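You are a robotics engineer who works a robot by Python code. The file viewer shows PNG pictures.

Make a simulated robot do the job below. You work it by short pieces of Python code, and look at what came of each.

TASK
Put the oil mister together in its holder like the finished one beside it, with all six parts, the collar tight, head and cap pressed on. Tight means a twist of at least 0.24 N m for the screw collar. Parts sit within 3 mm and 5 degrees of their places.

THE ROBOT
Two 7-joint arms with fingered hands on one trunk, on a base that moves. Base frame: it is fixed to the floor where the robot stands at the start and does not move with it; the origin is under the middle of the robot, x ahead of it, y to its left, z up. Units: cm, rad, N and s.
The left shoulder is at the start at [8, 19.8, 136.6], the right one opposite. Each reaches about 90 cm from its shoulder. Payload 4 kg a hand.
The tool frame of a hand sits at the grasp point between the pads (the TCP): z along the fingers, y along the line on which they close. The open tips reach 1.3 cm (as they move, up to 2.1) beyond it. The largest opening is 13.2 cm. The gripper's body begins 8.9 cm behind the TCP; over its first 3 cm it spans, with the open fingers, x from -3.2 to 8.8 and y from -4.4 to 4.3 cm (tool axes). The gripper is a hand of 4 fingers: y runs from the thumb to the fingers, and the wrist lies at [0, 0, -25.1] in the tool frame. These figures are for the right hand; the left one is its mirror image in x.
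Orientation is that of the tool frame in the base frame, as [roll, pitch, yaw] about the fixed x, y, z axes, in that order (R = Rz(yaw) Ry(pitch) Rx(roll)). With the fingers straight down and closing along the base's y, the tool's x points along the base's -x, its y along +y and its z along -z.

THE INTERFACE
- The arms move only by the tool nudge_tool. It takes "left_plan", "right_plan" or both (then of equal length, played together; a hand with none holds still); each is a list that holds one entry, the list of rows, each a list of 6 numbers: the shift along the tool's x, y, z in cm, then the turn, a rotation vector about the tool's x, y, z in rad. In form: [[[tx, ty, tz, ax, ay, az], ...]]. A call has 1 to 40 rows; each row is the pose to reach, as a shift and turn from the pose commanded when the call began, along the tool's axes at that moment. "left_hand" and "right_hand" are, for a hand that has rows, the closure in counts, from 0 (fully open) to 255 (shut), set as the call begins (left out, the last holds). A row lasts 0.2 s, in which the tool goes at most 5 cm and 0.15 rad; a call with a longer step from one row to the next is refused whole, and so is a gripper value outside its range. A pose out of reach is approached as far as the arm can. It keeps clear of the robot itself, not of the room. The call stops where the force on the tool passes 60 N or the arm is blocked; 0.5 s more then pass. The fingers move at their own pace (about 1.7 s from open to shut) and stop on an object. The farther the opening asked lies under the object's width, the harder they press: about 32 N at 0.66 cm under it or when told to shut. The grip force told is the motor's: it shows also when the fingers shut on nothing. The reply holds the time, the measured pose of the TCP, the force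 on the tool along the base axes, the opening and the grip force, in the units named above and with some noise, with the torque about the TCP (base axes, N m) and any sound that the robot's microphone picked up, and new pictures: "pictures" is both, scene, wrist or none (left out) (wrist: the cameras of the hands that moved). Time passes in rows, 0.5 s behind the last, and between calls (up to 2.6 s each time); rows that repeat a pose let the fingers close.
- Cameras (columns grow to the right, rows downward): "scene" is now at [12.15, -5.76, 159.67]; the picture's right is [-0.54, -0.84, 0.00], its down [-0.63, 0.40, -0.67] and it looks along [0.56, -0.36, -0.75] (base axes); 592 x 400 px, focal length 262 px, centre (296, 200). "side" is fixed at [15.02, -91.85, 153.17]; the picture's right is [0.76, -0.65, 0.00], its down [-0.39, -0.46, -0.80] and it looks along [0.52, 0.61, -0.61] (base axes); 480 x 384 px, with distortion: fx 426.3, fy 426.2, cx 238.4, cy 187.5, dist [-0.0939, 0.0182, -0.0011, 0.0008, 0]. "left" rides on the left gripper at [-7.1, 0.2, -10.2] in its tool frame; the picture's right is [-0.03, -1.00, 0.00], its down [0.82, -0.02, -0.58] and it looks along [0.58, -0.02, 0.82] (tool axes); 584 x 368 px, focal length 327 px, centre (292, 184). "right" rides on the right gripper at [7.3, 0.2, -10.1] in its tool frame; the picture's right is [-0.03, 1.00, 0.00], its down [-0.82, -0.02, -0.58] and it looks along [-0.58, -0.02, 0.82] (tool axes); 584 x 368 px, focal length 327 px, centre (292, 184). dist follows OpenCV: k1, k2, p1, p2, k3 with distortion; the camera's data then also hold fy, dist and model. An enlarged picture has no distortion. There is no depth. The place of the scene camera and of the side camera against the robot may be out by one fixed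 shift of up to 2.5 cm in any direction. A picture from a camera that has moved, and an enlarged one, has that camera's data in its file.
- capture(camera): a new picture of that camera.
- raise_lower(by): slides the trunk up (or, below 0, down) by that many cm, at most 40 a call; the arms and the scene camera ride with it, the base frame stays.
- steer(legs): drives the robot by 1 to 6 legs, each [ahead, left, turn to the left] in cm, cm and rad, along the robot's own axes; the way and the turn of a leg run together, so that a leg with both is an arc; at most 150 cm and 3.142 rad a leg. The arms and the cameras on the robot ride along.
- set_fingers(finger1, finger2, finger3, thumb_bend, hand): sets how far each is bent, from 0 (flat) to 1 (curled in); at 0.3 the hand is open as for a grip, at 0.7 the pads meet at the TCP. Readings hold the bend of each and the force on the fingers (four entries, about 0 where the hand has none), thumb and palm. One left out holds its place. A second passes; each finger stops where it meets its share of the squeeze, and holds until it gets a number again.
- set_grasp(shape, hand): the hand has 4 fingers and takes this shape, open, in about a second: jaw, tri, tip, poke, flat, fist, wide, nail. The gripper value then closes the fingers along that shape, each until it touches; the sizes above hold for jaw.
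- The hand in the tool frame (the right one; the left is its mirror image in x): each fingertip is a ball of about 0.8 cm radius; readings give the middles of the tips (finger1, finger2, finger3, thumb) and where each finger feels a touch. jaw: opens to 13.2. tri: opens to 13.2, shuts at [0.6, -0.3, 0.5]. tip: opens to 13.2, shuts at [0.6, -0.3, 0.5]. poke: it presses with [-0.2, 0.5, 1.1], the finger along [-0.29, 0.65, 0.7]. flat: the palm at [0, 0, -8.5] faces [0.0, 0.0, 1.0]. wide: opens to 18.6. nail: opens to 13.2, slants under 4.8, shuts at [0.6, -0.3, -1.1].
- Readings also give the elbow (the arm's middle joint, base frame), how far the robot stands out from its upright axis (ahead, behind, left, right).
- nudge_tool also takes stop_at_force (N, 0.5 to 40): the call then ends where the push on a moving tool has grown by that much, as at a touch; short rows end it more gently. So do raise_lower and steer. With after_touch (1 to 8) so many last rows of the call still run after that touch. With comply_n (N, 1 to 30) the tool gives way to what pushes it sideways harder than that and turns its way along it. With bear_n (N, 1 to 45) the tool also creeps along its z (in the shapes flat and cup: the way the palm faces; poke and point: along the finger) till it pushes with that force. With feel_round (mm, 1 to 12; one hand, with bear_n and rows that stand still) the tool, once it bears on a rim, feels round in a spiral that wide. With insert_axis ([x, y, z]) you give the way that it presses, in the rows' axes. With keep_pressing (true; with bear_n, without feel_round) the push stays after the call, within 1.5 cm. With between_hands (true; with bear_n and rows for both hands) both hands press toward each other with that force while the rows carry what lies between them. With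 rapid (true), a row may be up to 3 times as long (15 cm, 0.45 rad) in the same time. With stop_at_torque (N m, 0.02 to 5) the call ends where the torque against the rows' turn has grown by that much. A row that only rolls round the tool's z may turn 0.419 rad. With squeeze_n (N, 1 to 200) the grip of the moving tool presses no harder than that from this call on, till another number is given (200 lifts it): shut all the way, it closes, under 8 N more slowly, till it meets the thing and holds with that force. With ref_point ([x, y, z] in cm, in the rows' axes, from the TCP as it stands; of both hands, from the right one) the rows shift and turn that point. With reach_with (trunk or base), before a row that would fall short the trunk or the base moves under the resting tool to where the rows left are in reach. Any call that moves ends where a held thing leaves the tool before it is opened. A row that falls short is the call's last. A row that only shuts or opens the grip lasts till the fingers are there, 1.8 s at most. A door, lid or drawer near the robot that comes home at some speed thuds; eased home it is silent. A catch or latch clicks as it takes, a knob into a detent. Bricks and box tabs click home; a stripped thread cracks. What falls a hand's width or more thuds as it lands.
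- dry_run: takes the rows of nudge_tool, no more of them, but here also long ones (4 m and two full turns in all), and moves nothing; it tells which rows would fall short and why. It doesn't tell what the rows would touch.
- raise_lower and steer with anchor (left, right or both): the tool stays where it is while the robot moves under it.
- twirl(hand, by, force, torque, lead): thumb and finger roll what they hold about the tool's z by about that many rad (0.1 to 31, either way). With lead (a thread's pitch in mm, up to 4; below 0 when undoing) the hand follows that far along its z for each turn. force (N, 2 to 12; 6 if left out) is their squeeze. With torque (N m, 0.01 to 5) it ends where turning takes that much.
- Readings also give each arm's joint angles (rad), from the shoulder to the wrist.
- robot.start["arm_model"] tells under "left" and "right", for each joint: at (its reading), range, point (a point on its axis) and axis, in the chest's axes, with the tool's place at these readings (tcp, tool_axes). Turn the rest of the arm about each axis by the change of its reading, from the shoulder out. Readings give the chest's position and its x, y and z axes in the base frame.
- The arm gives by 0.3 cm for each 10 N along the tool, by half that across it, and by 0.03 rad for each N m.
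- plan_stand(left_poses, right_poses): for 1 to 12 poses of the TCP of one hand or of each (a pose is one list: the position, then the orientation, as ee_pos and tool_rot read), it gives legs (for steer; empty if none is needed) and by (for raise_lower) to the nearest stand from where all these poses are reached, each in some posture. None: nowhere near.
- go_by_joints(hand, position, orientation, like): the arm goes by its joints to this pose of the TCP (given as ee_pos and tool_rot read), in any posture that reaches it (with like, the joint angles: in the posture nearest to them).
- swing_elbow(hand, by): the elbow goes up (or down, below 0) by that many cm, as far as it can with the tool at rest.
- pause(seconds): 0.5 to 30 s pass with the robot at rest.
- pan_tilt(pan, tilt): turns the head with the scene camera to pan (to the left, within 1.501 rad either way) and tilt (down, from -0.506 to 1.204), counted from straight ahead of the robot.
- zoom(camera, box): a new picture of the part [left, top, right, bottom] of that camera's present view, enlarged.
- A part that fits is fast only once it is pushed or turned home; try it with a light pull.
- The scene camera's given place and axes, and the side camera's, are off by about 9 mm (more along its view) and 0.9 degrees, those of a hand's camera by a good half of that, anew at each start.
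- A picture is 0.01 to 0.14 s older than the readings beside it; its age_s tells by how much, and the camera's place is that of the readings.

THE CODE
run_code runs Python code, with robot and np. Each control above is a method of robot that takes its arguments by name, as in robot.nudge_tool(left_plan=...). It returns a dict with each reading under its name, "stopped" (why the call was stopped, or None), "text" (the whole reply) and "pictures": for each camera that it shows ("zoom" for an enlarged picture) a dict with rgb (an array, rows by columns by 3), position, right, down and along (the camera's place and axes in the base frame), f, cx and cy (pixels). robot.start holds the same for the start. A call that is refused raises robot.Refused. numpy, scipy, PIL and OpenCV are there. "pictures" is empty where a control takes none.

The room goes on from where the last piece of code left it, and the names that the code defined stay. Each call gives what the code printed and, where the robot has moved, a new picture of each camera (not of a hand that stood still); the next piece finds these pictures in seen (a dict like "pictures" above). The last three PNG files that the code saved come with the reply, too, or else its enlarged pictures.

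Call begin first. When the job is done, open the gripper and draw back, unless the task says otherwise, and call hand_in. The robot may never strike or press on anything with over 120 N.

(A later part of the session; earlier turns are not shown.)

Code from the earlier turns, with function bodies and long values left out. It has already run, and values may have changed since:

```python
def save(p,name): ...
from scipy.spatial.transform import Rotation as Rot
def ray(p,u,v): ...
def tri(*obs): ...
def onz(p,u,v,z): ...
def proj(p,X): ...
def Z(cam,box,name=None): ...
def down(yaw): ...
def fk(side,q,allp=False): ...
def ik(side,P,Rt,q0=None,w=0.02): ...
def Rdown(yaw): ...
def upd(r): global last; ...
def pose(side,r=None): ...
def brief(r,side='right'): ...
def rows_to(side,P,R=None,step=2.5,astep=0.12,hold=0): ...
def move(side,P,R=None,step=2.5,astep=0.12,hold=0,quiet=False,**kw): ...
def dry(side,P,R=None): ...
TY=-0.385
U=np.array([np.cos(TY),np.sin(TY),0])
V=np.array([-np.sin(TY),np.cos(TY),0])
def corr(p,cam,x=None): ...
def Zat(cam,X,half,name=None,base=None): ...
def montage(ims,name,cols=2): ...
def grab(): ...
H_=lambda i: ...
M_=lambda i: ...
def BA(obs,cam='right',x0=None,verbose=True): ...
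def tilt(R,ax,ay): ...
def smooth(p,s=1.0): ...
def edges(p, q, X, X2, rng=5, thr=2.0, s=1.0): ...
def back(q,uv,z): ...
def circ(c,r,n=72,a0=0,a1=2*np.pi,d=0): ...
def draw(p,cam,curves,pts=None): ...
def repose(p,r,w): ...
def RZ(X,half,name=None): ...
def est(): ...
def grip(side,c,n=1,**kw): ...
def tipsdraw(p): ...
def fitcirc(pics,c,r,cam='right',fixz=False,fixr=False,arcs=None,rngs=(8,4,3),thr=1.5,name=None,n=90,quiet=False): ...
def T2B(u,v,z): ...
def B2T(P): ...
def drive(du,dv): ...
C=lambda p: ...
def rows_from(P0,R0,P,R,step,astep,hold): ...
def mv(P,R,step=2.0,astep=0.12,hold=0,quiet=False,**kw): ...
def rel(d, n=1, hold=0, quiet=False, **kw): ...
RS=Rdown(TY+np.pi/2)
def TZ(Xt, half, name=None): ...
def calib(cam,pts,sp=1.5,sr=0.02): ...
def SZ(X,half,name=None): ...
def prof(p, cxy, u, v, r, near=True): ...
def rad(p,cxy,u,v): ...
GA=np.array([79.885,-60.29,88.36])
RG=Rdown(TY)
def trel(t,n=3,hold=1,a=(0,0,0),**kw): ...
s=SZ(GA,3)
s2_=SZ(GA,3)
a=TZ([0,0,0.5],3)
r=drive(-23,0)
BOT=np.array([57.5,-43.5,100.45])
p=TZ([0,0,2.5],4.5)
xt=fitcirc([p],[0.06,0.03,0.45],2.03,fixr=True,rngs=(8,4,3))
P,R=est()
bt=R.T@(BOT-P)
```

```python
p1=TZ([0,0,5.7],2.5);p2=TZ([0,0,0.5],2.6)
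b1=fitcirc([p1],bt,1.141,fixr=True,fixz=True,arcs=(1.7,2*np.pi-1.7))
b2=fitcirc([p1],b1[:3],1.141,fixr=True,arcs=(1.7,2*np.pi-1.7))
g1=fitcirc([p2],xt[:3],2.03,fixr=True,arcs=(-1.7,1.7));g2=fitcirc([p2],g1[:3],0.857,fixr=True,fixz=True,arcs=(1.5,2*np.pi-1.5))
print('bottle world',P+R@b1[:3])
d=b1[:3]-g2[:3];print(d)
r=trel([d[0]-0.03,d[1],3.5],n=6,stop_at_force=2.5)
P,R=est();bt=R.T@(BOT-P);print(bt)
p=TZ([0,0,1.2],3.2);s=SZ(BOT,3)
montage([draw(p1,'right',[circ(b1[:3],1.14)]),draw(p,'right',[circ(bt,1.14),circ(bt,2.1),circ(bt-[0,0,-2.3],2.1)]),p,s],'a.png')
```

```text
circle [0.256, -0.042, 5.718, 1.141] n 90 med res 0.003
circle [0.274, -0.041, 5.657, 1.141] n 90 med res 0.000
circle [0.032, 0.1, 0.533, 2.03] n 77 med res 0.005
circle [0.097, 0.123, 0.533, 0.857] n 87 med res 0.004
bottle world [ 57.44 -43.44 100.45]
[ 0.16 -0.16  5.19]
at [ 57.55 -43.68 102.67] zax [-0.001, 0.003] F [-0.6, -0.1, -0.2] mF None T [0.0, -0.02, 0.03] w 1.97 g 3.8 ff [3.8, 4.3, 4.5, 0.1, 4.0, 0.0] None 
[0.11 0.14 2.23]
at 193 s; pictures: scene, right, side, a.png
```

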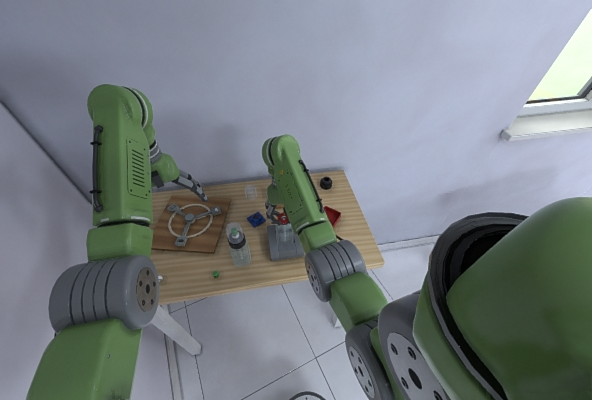

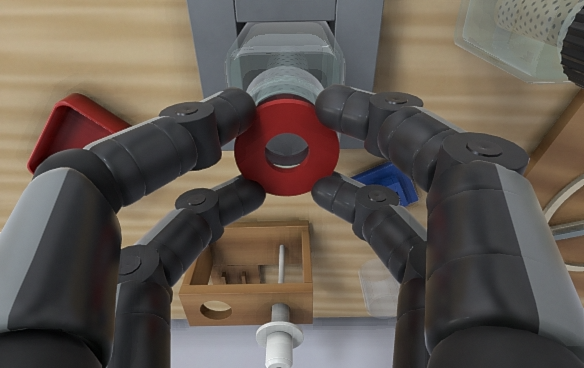

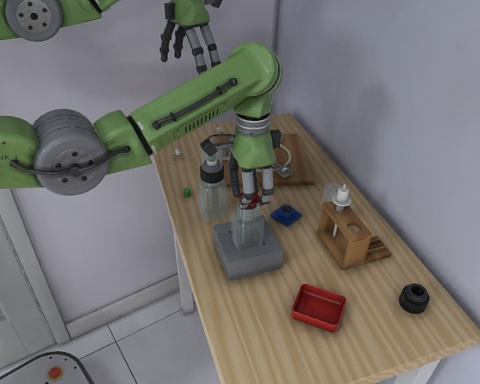

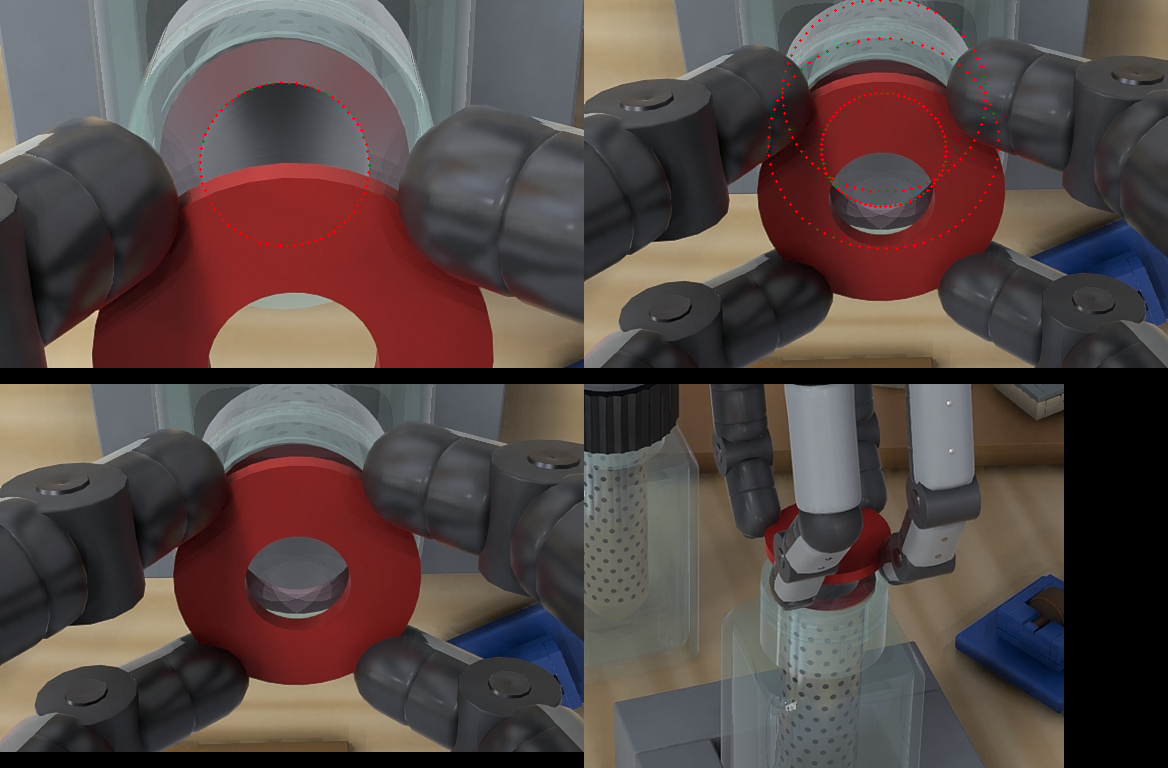

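```python
r=trel([0.02,0.0,1.5],n=15,hold=0,stop_at_force=1.8)
r=upd(robot.pause(seconds=0.5));print(r['right_mean force'],r['right_fingertips'],r.get('right_touch'))
P,R=est();bt=R.T@(BOT-P);print(bt)
p=TZ([0,0,0.8],2.8);g1=fitcirc([p],[0.06,0.1,0.5],2.03,fixr=True,arcs=(-1.7,1.7));s=SZ(BOT,3)
montage([p,s],'a.png')
```

```text
at [ 57.47 -43.63 101.39] zax [-0.002, 0.002] F [-0.2, -0.1, 0.4] mF None T [-0.01, -0.03, -0.02] w 1.96 g 4.5 ff [4.1, 4.1, 4.3, 0.1, 3.5, 0.0] stopped in row 14 (right hand): the force on the tool changed by as much as was asked; the commanded pose now lies on the row's line, as far along as the tool got 
[-0.15, 0.12, -0.4] [[1.8, 1.93, 0.46], [-1.8, 1.89, 0.42], [-1.81, -1.6, 0.45], [1.88, -1.62, 0.45]] [[1.4, 1.6, 0.46], [-1.36, 1.5, 0.49], [-1.45, -1.25, 0.54], [1.51, -1.17, 0.51]]
[0.17 0.04 1.23]
circle [0.059, 0.085, 0.511, 2.03] n 77 med res 0.005
at 197 s; pictures: scene, right, side, a.png
```

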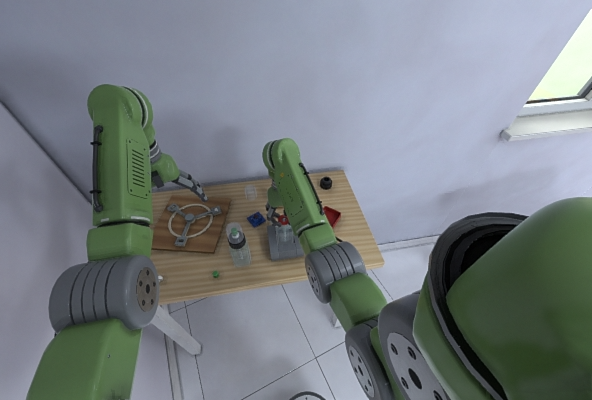

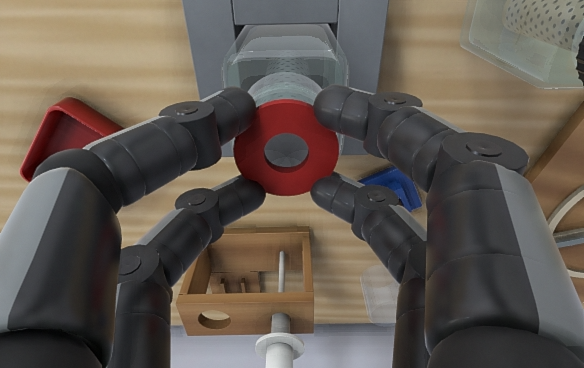

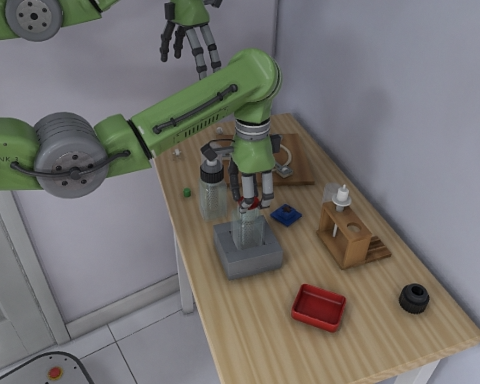

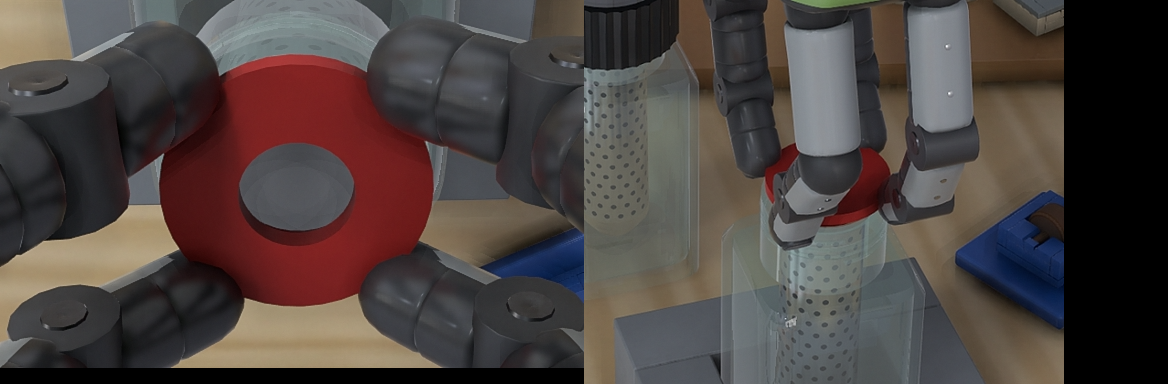

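```python
r=trel([0.05,-0.02,0.15],n=2,hold=2)
r=grip('right',180,n=5)
r=trel([0,0,-4],n=5)
P,R=est()
p=RZ(BOT+[0,0,.4],3);ps=[p]
g1=fitcirc([p],BOT+[0,0,.4],2.03,fixr=True,arcs=(-1.7,1.7),rngs=(12,6,3));s=SZ(BOT,3)
montage([p,s],'a.png')
```

```text
at [ 57.42 -43.7  101.48] zax [-0.002, 0.003] F [0.8, 0.2, 0.0] mF [0.13, 0.28, -0.04] T [-0.01, 0.01, 0.0] w 1.96 g 4.1 ff [4.0, 4.1, 4.5, 0.1, 3.6, 0.0] None 
right P [ 57.48 -43.65 101.46] yaw -0.383 zax [-0.002, 0.003, -1.0] F [0.2, -0.1, -0.3] T [0.03, 0.04, 0.03] w 3.87 g 0.0 stop None
    ["right joints allow a turn about the tool's z of: [2.269, -4.014]"]
   tips [[1.79, 2.82, 0.52], [-1.86, 2.78, 0.65], [-1.83, -2.72, 0.47], [1.91, -2.7, 0.43]] ff [0.0, 0.1, 0.0, 0.0, 0.1, 0.0]
at [ 57.44 -43.69 105.44] zax [-0.002, 0.004] F [1.0, 0.3, -0.6] mF None T [-0.01, 0.01, 0.03] w 3.87 g 0.1 ff [0.0, 0.0, 0.0, 0.0, 0.0, 0.0] None 
circle [57.363, -43.566, 100.876, 2.03] n 90 med res 0.001
at 201 s; pictures: scene, right, side, a.png
```

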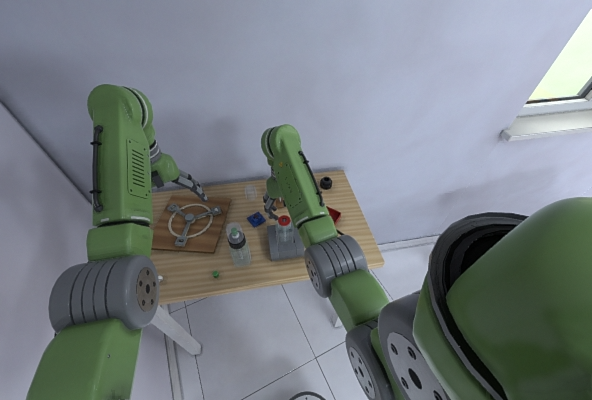

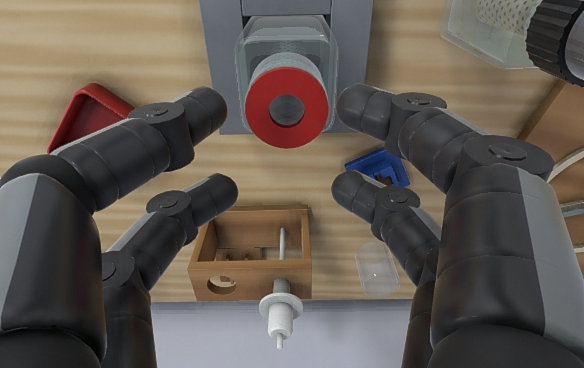

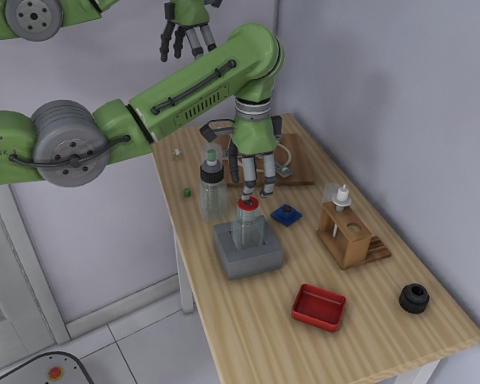

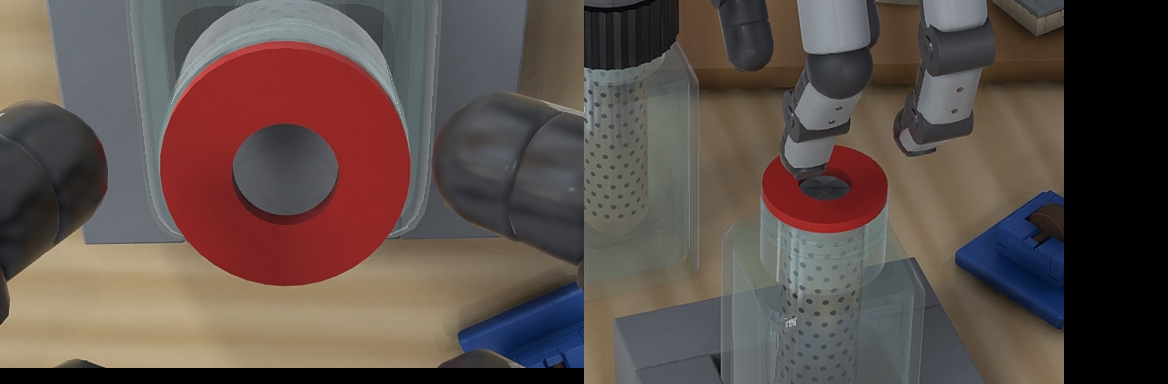

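```python
mv(BOT+[0,0,8],RG)
for yaw in (TY+1.57,TY+3.0):
    mv(BOT+[0,0,7.5],Rdown(yaw));ps.append(RZ(BOT+[0,0,.4],3))
mv(BOT+[0,0,9],Rdown(TY+1.57));ps.append(RZ(BOT+[0,0,.4],3))
go=fitcirc(ps,[57.45,-43.55,100.85],2.03,arcs=(-1.7,1.7));gi=fitcirc(ps,go[:3],0.857,arcs=(1.5,2*np.pi-1.5))
nb=fitcirc(ps,[57.48,-43.53,98.1],2.1,arcs=(np.pi-1.1,np.pi+1.1),rngs=(10,5,3),fixr=True)
montage([draw(p,'right',[circ(go[:3],go[3]),circ(nb[:3],nb[3])]) for p in ps],'a.png')
mv(T2B(69,-20,110),RS)
r=drive(21,0)
PU=np.array([76.11,-52.38,97.62])
pv=[]
mv(PU+[0,0,9],RS);pv.append(RZ(PU+[0,0,1],3.5))
mv(PU+[0,0,9],Rdown(TY));pv.append(RZ(PU+[0,0,1],3.5))
puf=fitcirc(pv,PU,2.04,arcs=(1.0,2*np.pi-1.0),name='b.png')
```

```text
at [ 57.49 -43.42 108.53] err [-0.01  0.08  0.08] rerr [0.002, 0.002, 0.003] F [-0.3, 0.2, 0.8] T [-0.01, 0.02, 0.01] w 3.87 g 0.0 None 
at [ 57.52 -43.62 108.01] err [ 0.02 -0.12  0.06] rerr [-0.003, 0.001, -0.006] F [-0.3, -0.4, 0.9] T [-0.02, 0.0, -0.01] w 3.87 g 0.0 None 
at [ 57.63 -43.42 107.79] err [ 0.13  0.08 -0.16] rerr [0.0, 0.003, 0.004] F [0.0, -0.1, 0.2] T [0.0, 0.01, 0.0] w 3.87 g 0.1 None 
at [ 57.4  -43.55 109.49] err [-0.1  -0.05  0.04] rerr [-0.001, -0.003, -0.0] F [0.2, 0.7, -0.7] T [-0.02, -0.02, 0.04] w 3.87 g 0.0 None 
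circle [57.563, -43.426, 100.688, 2.042] n 284 med res 0.010
circle [57.552, -43.416, 100.597, 0.879] n 286 med res 0.013
circle [57.54, -43.443, 97.526, 2.1] n 235 med res 0.010
at [ 56.38 -44.43 109.91] err [-0.06  0.02 -0.09] rerr [0.001, -0.004, -0.001] F [0.2, 0.2, 0.6] T [0.0, -0.02, 0.03] w 3.87 g 0.0 None 
right P [ 75.88 -52.45 109.72] yaw 1.185 zax [0.0, -0.001, -1.0] F [-0.2, -1.0, -0.2] T [-0.01, 0.0, -0.02] w 3.87 g 0.2 stop None
[19.75, -21.72, 0.0] [ 26.46 -12.71   0.  ] [20.46, -22.39, 142.67]
at [ 76.   -52.21 106.73] err [-0.11  0.17  0.11] rerr [-0.0, -0.001, -0.002] F [0.1, 0.2, 0.5] T [0.01, -0.02, -0.01] w 3.87 g 0.1 None 
at [ 75.99 -52.47 106.6 ] err [-0.12 -0.09 -0.02] rerr [0.002, 0.0, 0.001] F [-0.4, -0.1, -0.2] T [0.01, 0.01, -0.01] w 3.87 g 0.1 None 
circle [76.069, -52.303, 97.776, 2.042] n 180 med res 0.010
at 218 s; pictures: scene, right, left, side, a.png, b.png
```

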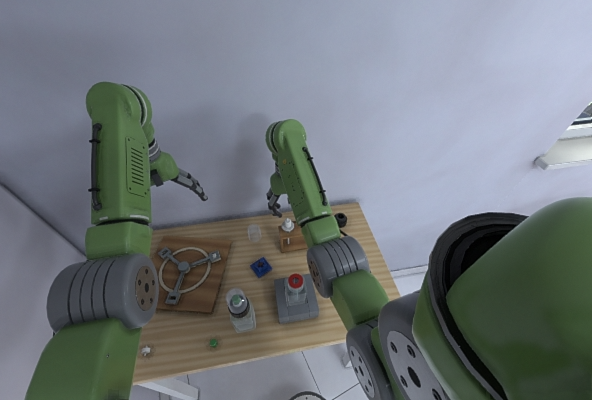

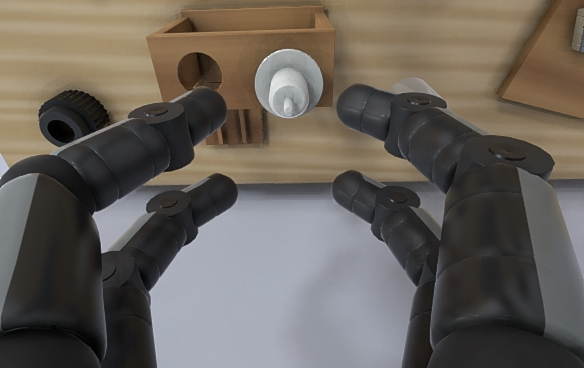

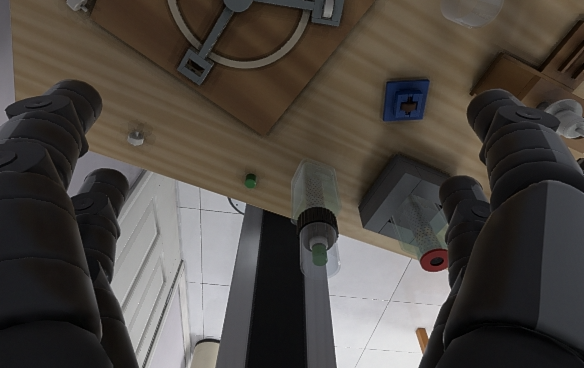

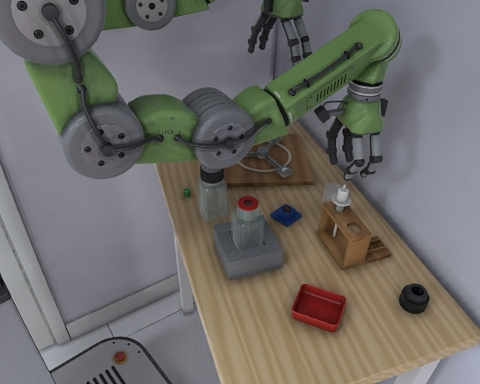

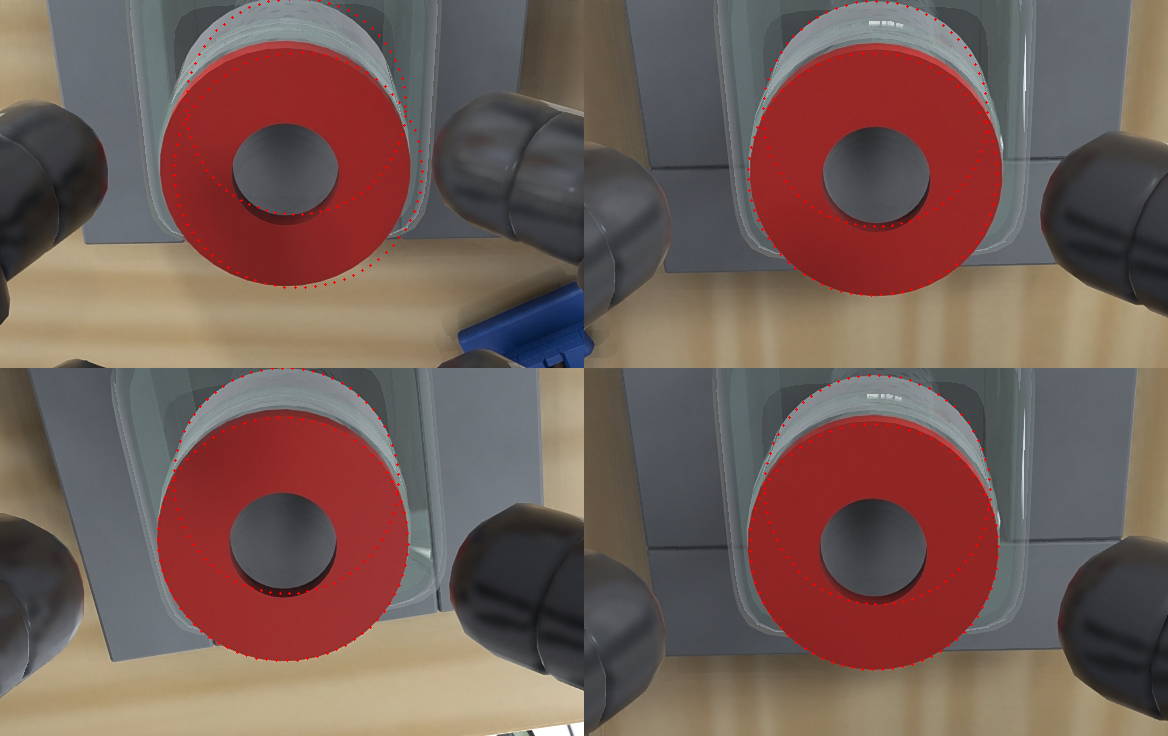

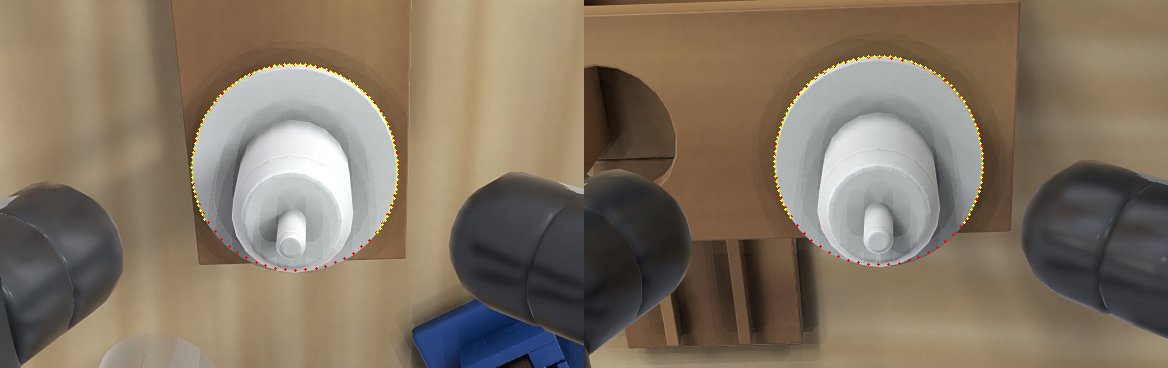

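```python
PU=np.array([76.09,-52.34,97.7])
grip('right',172,n=2)
mv(PU+[0,0,3],RG,step=1,stop_at_force=3)
p=TZ([0,0,2.5],3.2);xt=fitcirc([p],[0,0,3.1],2.04,fixr=True,rngs=(14,7,3),arcs=(0.9,2*np.pi-0.9))
P,R=est();print(P+R@xt[:3])
a=draw(p,'right',[circ(xt[:3],2.04)])
r=trel([xt[0],xt[1],xt[2]-0.6],n=6,stop_at_force=3)
p=TZ([0,0,0.2],3.2);xt=fitcirc([p],[0,0,0.6],2.04,fixr=True,rngs=(10,5,3),arcs=(0.9,2*np.pi-0.9))
montage([a,draw(p,'right',[circ(xt[:3],2.04)]),SZ(PU,3.5)],'a.png')
```

```text
right P [ 76.02 -52.48 106.47] yaw -0.381 zax [0.0, 0.003, -1.0] F [-0.4, 0.3, -0.8] T [0.04, -0.01, 0.02] w 4.32 g 0.1 stop None
    ["right joints allow a turn about the tool's z of: [2.443, -4.014]"]
   tips [[1.74, 2.88, 0.46], [-1.73, 3.0, 0.52], [-1.8, -2.94, 0.56], [1.89, -2.95, 0.48]] ff [0.0, 0.1, 0.0, 0.0, 0.0, 0.0]
at [ 76.11 -52.4  100.8 ] err [ 0.02 -0.06  0.1 ] rerr [0.0, -0.004, -0.005] F [0.3, -0.7, 0.9] T [0.03, -0.01, -0.03] w 4.36 g 0.0 None 
circle [0.16, -0.037, 2.972, 2.04] n 90 med res 0.012
[ 75.96 -52.37  97.83]
at [ 76.02 -52.4   98.37] zax [0.004, 0.001] F [-0.3, -0.1, -0.3] mF None T [0.02, -0.02, 0.01] w 4.36 g 0.0 ff [0.0, 0.1, 0.0, 0.0, 0.1, 0.1] None 
circle [0.115, 0.047, 0.569, 2.04] n 87 med res 0.012
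at 224 s; pictures: scene, right, side, a.png
```

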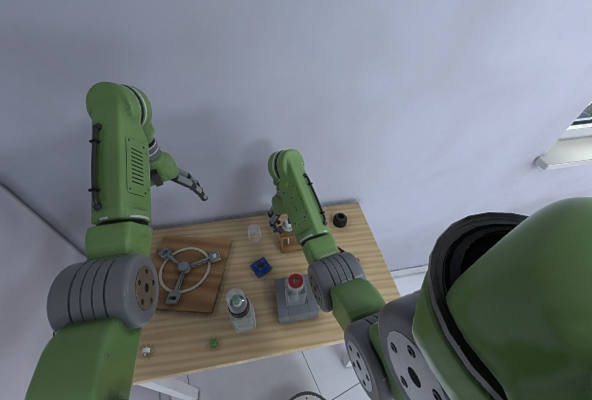

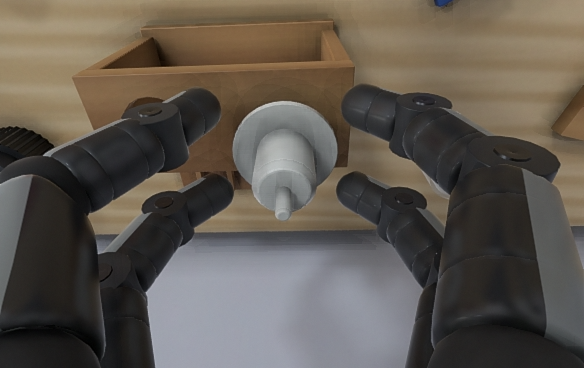

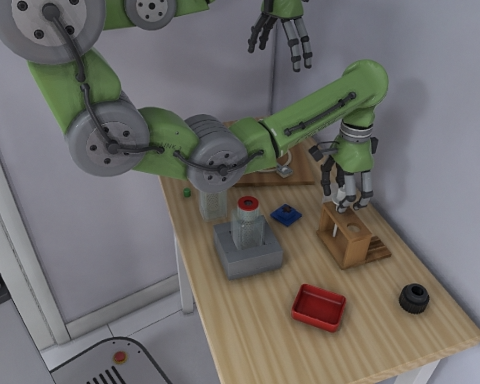

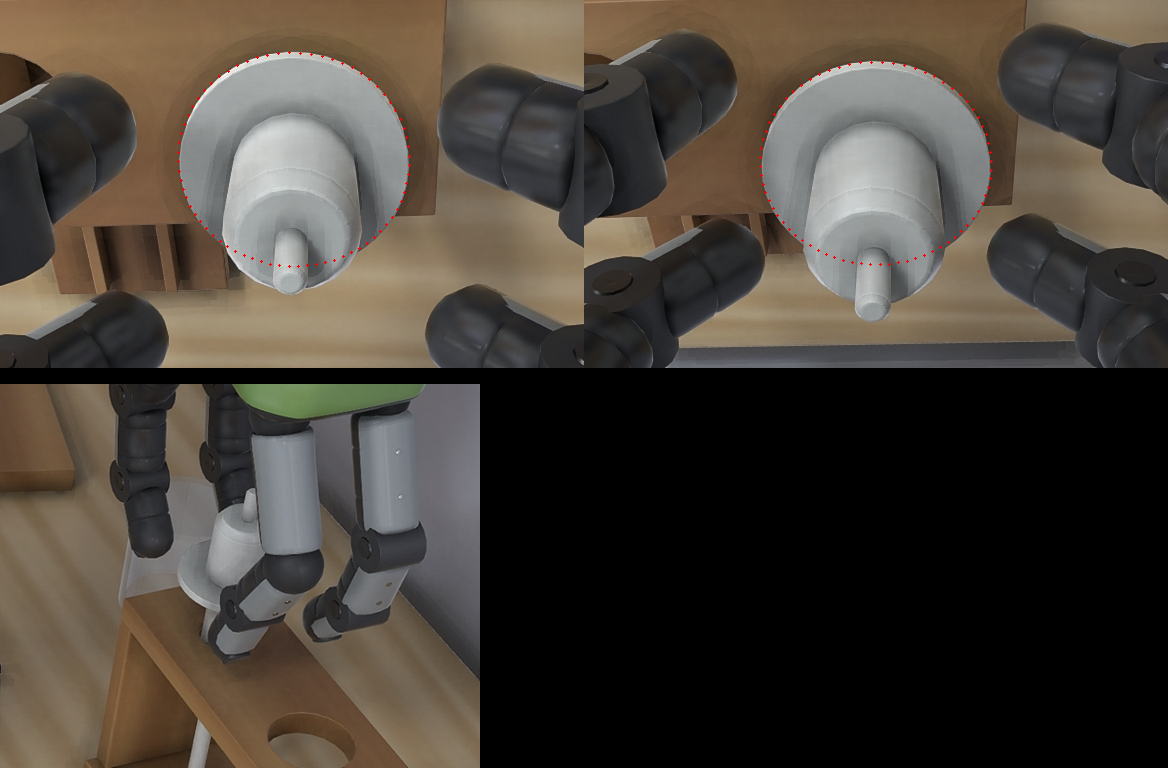

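```python
r=trel([0.04,0.03,0.05],n=1)
r=grip('right',255,n=8,squeeze_n=5);print(r.get('right_touch'))
P,R=est()
r=mv(np.r_[PU[:2],101],RG,step=0.5,stop_at_force=3)
if r['stopped'] is None: r=mv(np.r_[PU[:2],105],RG,step=0.8,stop_at_force=3)
if r['stopped'] is None: r=mv(np.r_[PU[:2],110],RG,step=0.8,stop_at_force=3)
print(r['right_fingertips'],r.get('right_touch'))
p=TZ([0,0,2],4.5);P,R=est();s=SZ(P-[0,0,4],7)
montage([p,s],'a.png')
```

```text
at [ 76.02 -52.25  98.34] zax [0.005, -0.001] F [1.1, -0.7, -0.4] mF None T [0.02, 0.01, 0.02] w 4.36 g 0.1 ff [0.1, 0.1, 0.0, 0.0, 0.0, 0.1] None 
right P [ 76.   -52.29  98.22] yaw -0.387 zax [0.006, -0.001, -1.0] F [0.6, 0.4, 1.1] T [-0.02, 0.01, -0.02] w 2.19 g 4.5 stop None
    ["right joints allow a turn about the tool's z of: [2.269, -4.014]"]
   tips [[1.85, 1.9, 0.57], [-1.74, 1.97, 0.46], [-1.86, -1.78, 0.47], [1.85, -1.67, 0.5]] ff [4.9, 4.0, 5.0, 0.0, 3.3, 0.0]
[[1.46, 1.5, 0.52], [-1.41, 1.61, 0.52], [-1.43, -1.38, 0.43], [1.51, -1.3, 0.53]]
at [ 76.07 -52.42 101.03] err [-0.02 -0.08  0.03] rerr [-0.006, 0.0, -0.003] F [-0.2, 0.5, -0.4] T [-0.02, -0.04, 0.01] w 2.19 g 5.3 None 
at [ 76.09 -52.4  104.97] err [ 0.   -0.06 -0.03] rerr [0.004, 0.007, 0.004] F [-0.2, -0.4, -0.9] T [-0.01, -0.01, -0.01] w 2.17 g 5.4 None 
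at [ 75.96 -52.26 110.08] err [-0.13  0.08  0.08] rerr [0.003, -0.002, -0.003] F [0.3, 0.2, -0.8] T [0.02, -0.02, 0.02] w 2.19 g 4.7 None 
[[1.79, 1.91, 0.5], [-1.74, 1.97, 0.46], [-1.86, -1.78, 0.47], [1.78, -1.74, 0.5]] [[1.38, 1.46, 0.4], [-1.38, 1.63, 0.49], [-1.29, -1.42, 0.59], [1.43, -1.16, 0.58]]
at 233 s; pictures: scene, right, side, a.png
```

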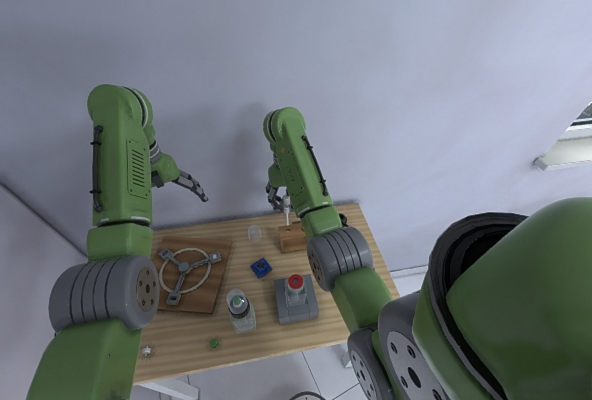

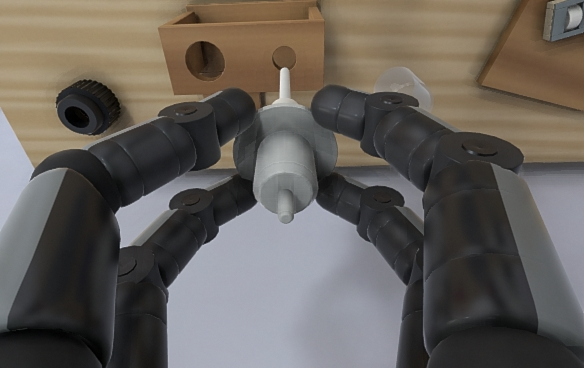

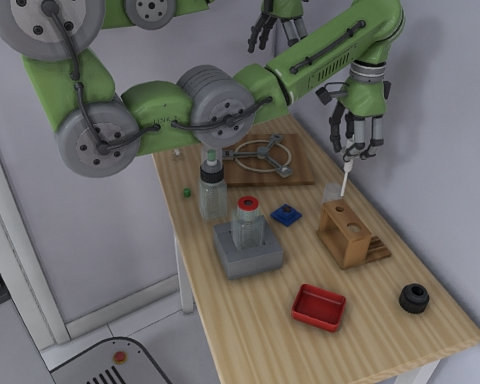

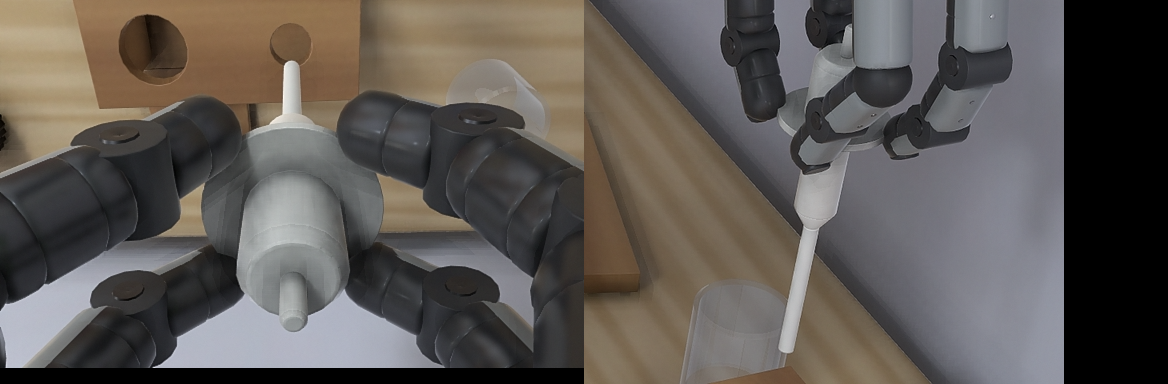

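```python
mv(T2B(90.2,-25,113.5),RG,step=1.2)
r=drive(-21,0)
GK=np.array([57.52,-43.47,100.8])
mv(GK+[0,0,13],RG,step=1.2)
mv(GK+[0,0,12.2],RG,step=0.6)
P,R=est();gt=R.T@(GK-P);print(gt)
p=TZ([0,0,10.5],3.2);gt=fitcirc([p],gt,2.04,fixr=True,fixz=True,rngs=(14,7,3),arcs=(-1.7,1.7))
s=SZ(GK+[0,0,4],6.5)
montage([p,s],'a.png')
```

```text
at [ 74.38 -57.01 113.54] err [0.17 0.03 0.04] rerr [-0.002, 0.001, -0.002] F [-0.2, -0.2, -0.2] T [-0.02, 0.03, 0.04] w 2.19 g 5.3 None 
right P [ 54.7  -48.97 113.63] yaw -0.389 zax [0.004, -0.004, -1.0] F [0.1, -0.3, -0.1] T [0.02, 0.02, 0.0] w 2.16 g 5.2 stop None
[0.56, -14.51, 0.001] [  5.97 -13.24   0.  ] [0.56, -14.23, 143.36]
at [ 57.77 -43.55 113.82] err [ 0.25 -0.08  0.02] rerr [-0.004, -0.003, -0.002] F [-0.8, 0.5, -0.1] T [0.04, 0.01, -0.01] w 2.16 g 5.2 None 
at [ 57.52 -43.48 113.08] err [ 0.   -0.01  0.08] rerr [0.001, 0.009, -0.002] F [0.0, 0.3, -0.5] T [0.01, 0.03, 0.01] w 2.16 g 4.1 None 
[-0.1   0.03 12.28]
circle [-0.048, -0.051, 12.283, 2.04] n 82 med res 0.001
at 240 s; pictures: scene, right, left, side, a.png
```

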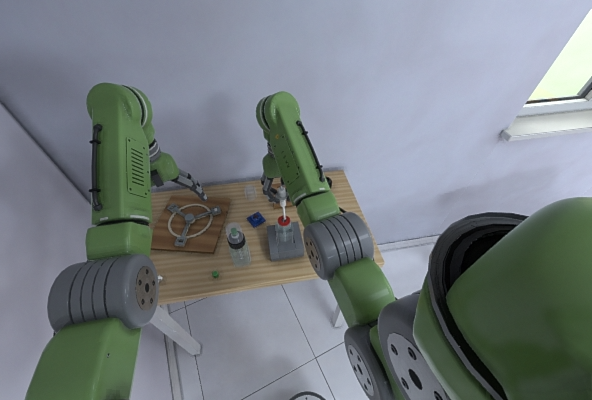

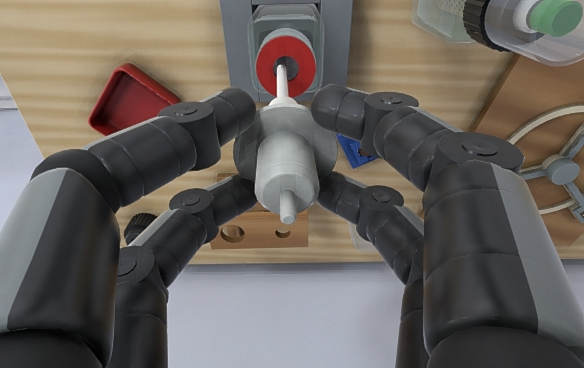

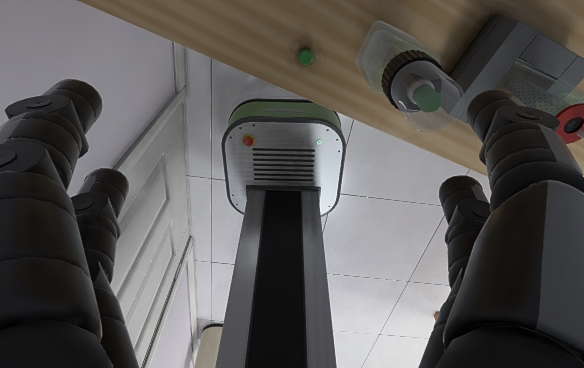

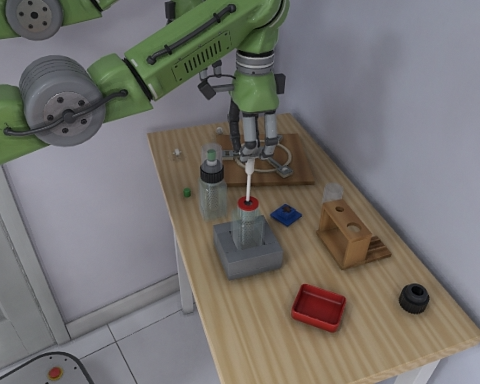

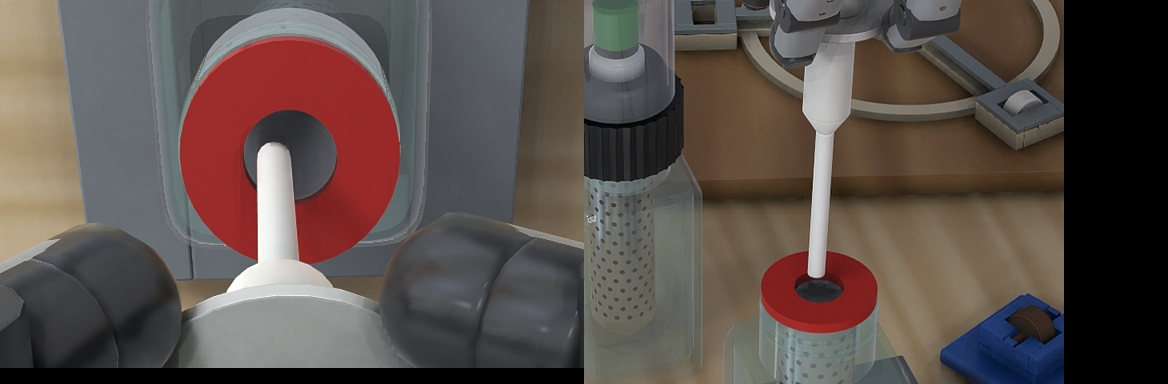

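```python
def plane(q,a,b):
    o,d1=ray(q,*a);_,d2=ray(q,*b);n=np.cross(d1,d2);n/=np.linalg.norm(n);return n,n@o
def totool(q,P,R):
    q=dict(q);q['position']=R.T@(q['position']-P)
    for k in ('right','down','along'): q[k]=R.T@q[k]
    return q
def axis_at(pl,z):
    A=np.array([n[:2] for n,d in pl]);b=np.array([d-n[2]*z for n,d in pl]);return np.r_[np.linalg.lstsq(A,b,rcond=None)[0],z]
def centre_row(p,v,u0,w=25,thr=None):
    # middle of a bright bar in row v
    im=smooth(p,0.8)[int(v)-1:int(v)+2].mean(0).min(1);seg=im[int(u0-w):int(u0+w)]
    g=np.gradient(seg);l=np.argmax(g[:w]);r_=w+np.argmin(g[w:]);return int(u0-w)+(l+r_)/2+0.5,r_-l
s['cam']='side'
print([centre_row(p,v,u) for u,v in [(274,160),(276,200),(278,250)]],[centre_row(s,v,u,16) for u,v in [(233,265),(236,200),(240,140)]])
gs=fitcirc([s],GK,2.04,cam='side',fixr=True,fixz=True,rngs=(8,4,3),arcs=(-1.7,1.7))
P,R=est()
qs=C(s);qs['position']=qs['position']+(P+R@gt[:3]-gs[:3]);qs=totool(qs,P,R)
pl=[plane(C(p),(centre_row(p,160,274)[0],160.5),(centre_row(p,250,278)[0],250.5)),plane(qs,(centre_row(s,265,233,16)[0],265.5),(centre_row(s,140,240,16)[0],140.5))]
for z in (0.5,4,11): print(axis_at(pl,z))
pt=TZ([0,0,-1],3.0,'a.png');xt=fitcirc([pt],[0.1,0.1,0.5],2.04,fixr=True,rngs=(10,5,3),arcs=(0.9,2*np.pi-0.9))
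```

```text
[(np.float64(274.5), np.int64(34)), (np.float64(276.0), np.int64(37)), (np.float64(278.0), np.int64(41))] [(np.float64(232.5), np.int64(18)), (np.float64(236.5), np.int64(18)), (np.float64(240.5), np.int64(18))]
circle [57.493, -43.559, 100.8, 2.04] n 84 med res 0.006
[-0.11  0.04  0.5 ]
[-0.01 -0.07  4.  ]
[ 0.19 -0.3  11.  ]
circle [0.065, 0.053, 0.537, 2.04] n 65 med res 0.023
at 240 s; pictures: a.png
```

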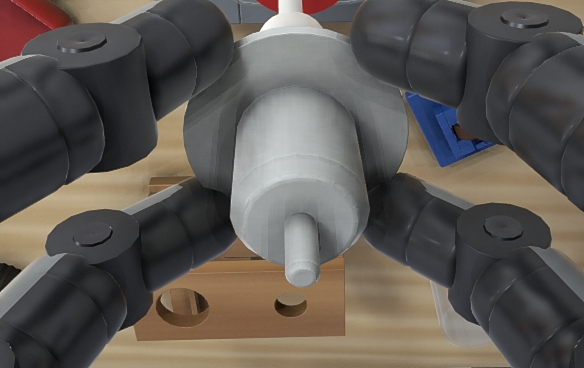

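```python
GKw=(P+R@gt[:3])*0.6+GK*0.4;print(GKw)
RP=RG@Rot.from_rotvec([-0.033,-0.022,0]).as_matrix();pa=np.array([-0.03,0.05,0.5])
def pumpto(h,**kw): return mv(GKw+[0,0,h]-RP@pa,RP,**kw)
pumpto(11.4,step=0.3,astep=0.01)
a=TZ([0,0,10.5],3.2)
r=pumpto(8,step=0.4,stop_at_force=2)
if r['stopped'] is None: r=pumpto(5.0,step=0.4,stop_at_force=2)
p=TZ([0,0,5],3.2);s=SZ(GK+[0,0,1.5],3)
montage([a,p,s],'a.png')
```

```text
[ 57.47 -43.51 100.8 ]
at [ 57.41 -43.59 112.72] err [-0.   -0.04  0.02] rerr [0.0, -0.007, 0.006] F [0.7, 0.4, 0.5] T [0.0, 0.0, 0.05] w 2.16 g 5.2 None 
at [ 57.33 -43.56 109.32] err [-0.08 -0.01  0.03] rerr [0.001, -0.002, -0.003] F [-0.4, -0.4, -0.4] T [-0.02, -0.03, -0.02] w 2.16 g 5.1 None 
at [ 57.35 -43.49 106.28] err [-0.06  0.07 -0.01] rerr [0.002, -0.002, -0.002] F [-0.6, -0.1, 0.0] T [0.0, -0.01, -0.01] w 2.16 g 5.1 None
at 246 s; pictures: scene, right, side, a.png
```

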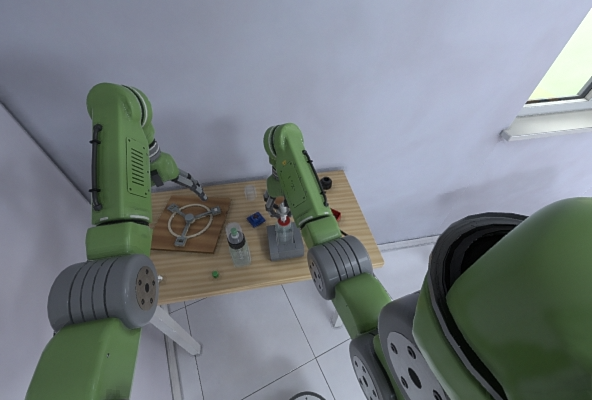

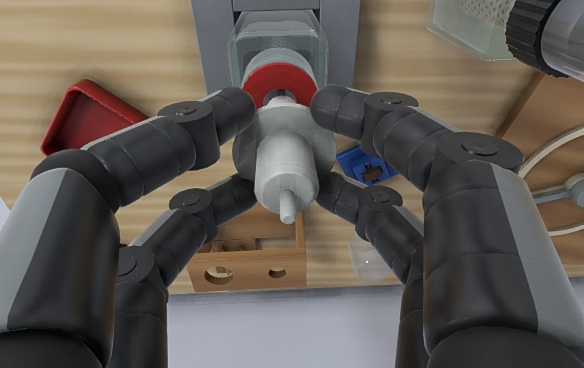

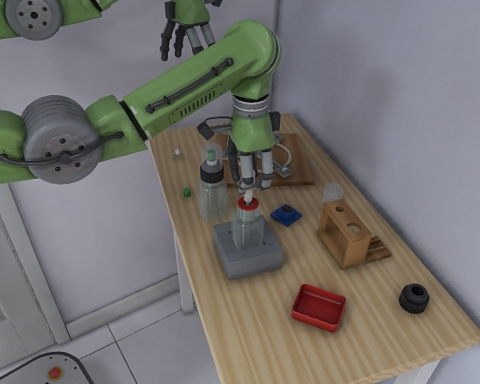

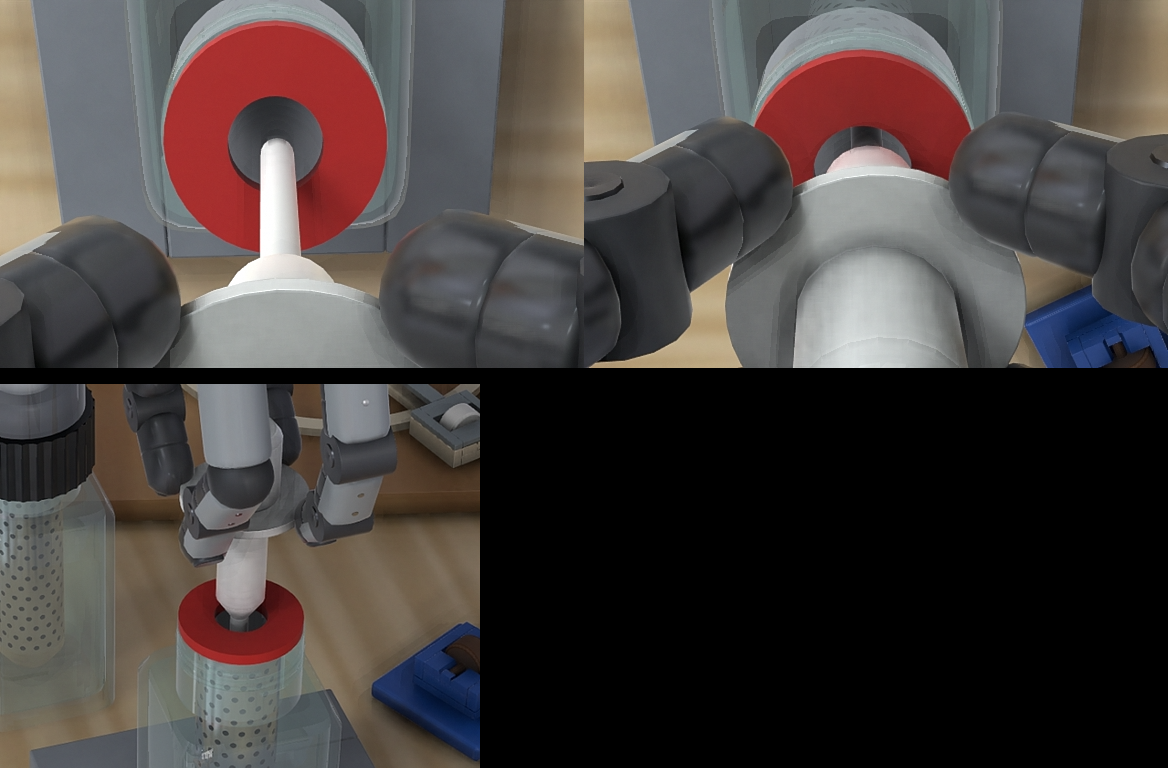

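```python
r=rel(0.05*U-0.04*V+[0,0,-2.2],n=10,stop_at_force=2)
a=SZ(GK+[0,0,1],3);b=TZ([0,0,2],3.2)
if r['stopped'] is None: r=rel([0,0,-2.0],n=10,stop_at_force=2)
if r['stopped'] is None: r=rel([0,0,-0.8],n=8,stop_at_force=2)
print(r['right_fingertips'],r.get('right_touch'))
montage([a,b,SZ(GK,3),TZ([0,0,0.5],3.2)],'a.png')
```

```text
at [ 57.42 -43.59 104.17] zax [0.029, 0.019] F [0.4, -0.1, -0.1] T [0.01, 0.03, 0.03] w 2.16 g 5.3 ff [5.3, 3.6, 5.5, 0.0, 3.8, 0.0] None 
at [ 57.37 -43.53 102.04] zax [0.027, 0.019] F [0.0, -0.9, -0.5] T [0.01, 0.0, 0.01] w 2.16 g 4.8 ff [5.2, 3.4, 5.4, 0.1, 3.8, 0.0] None 
at [ 57.41 -43.57 101.84] zax [0.029, 0.018] F [0.3, 0.3, 0.2] T [0.04, -0.02, 0.02] w 2.16 g 5.0 ff [5.5, 3.6, 5.6, 0.0, 3.8, 0.0] stopped in row 7 (right hand): the force on the tool changed by as much as was asked; the commanded pose now lies on the row's line, as far along as the tool got ["stopped in row 7 (right hand): the force on the tool changed by as much as was asked; the commanded pose now lies on the row's line, as far along as the tool got"]
[[1.86, 1.88, 0.49], [-1.87, 2.1, 0.57], [-1.86, -1.78, 0.47], [1.87, -1.71, 0.55]] [[1.39, 1.36, 0.59], [-1.46, 1.44, 0.7], [-1.34, -1.39, 0.52], [1.55, -1.31, 0.43]]
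at 253 s; pictures: scene, right, side, a.png
```

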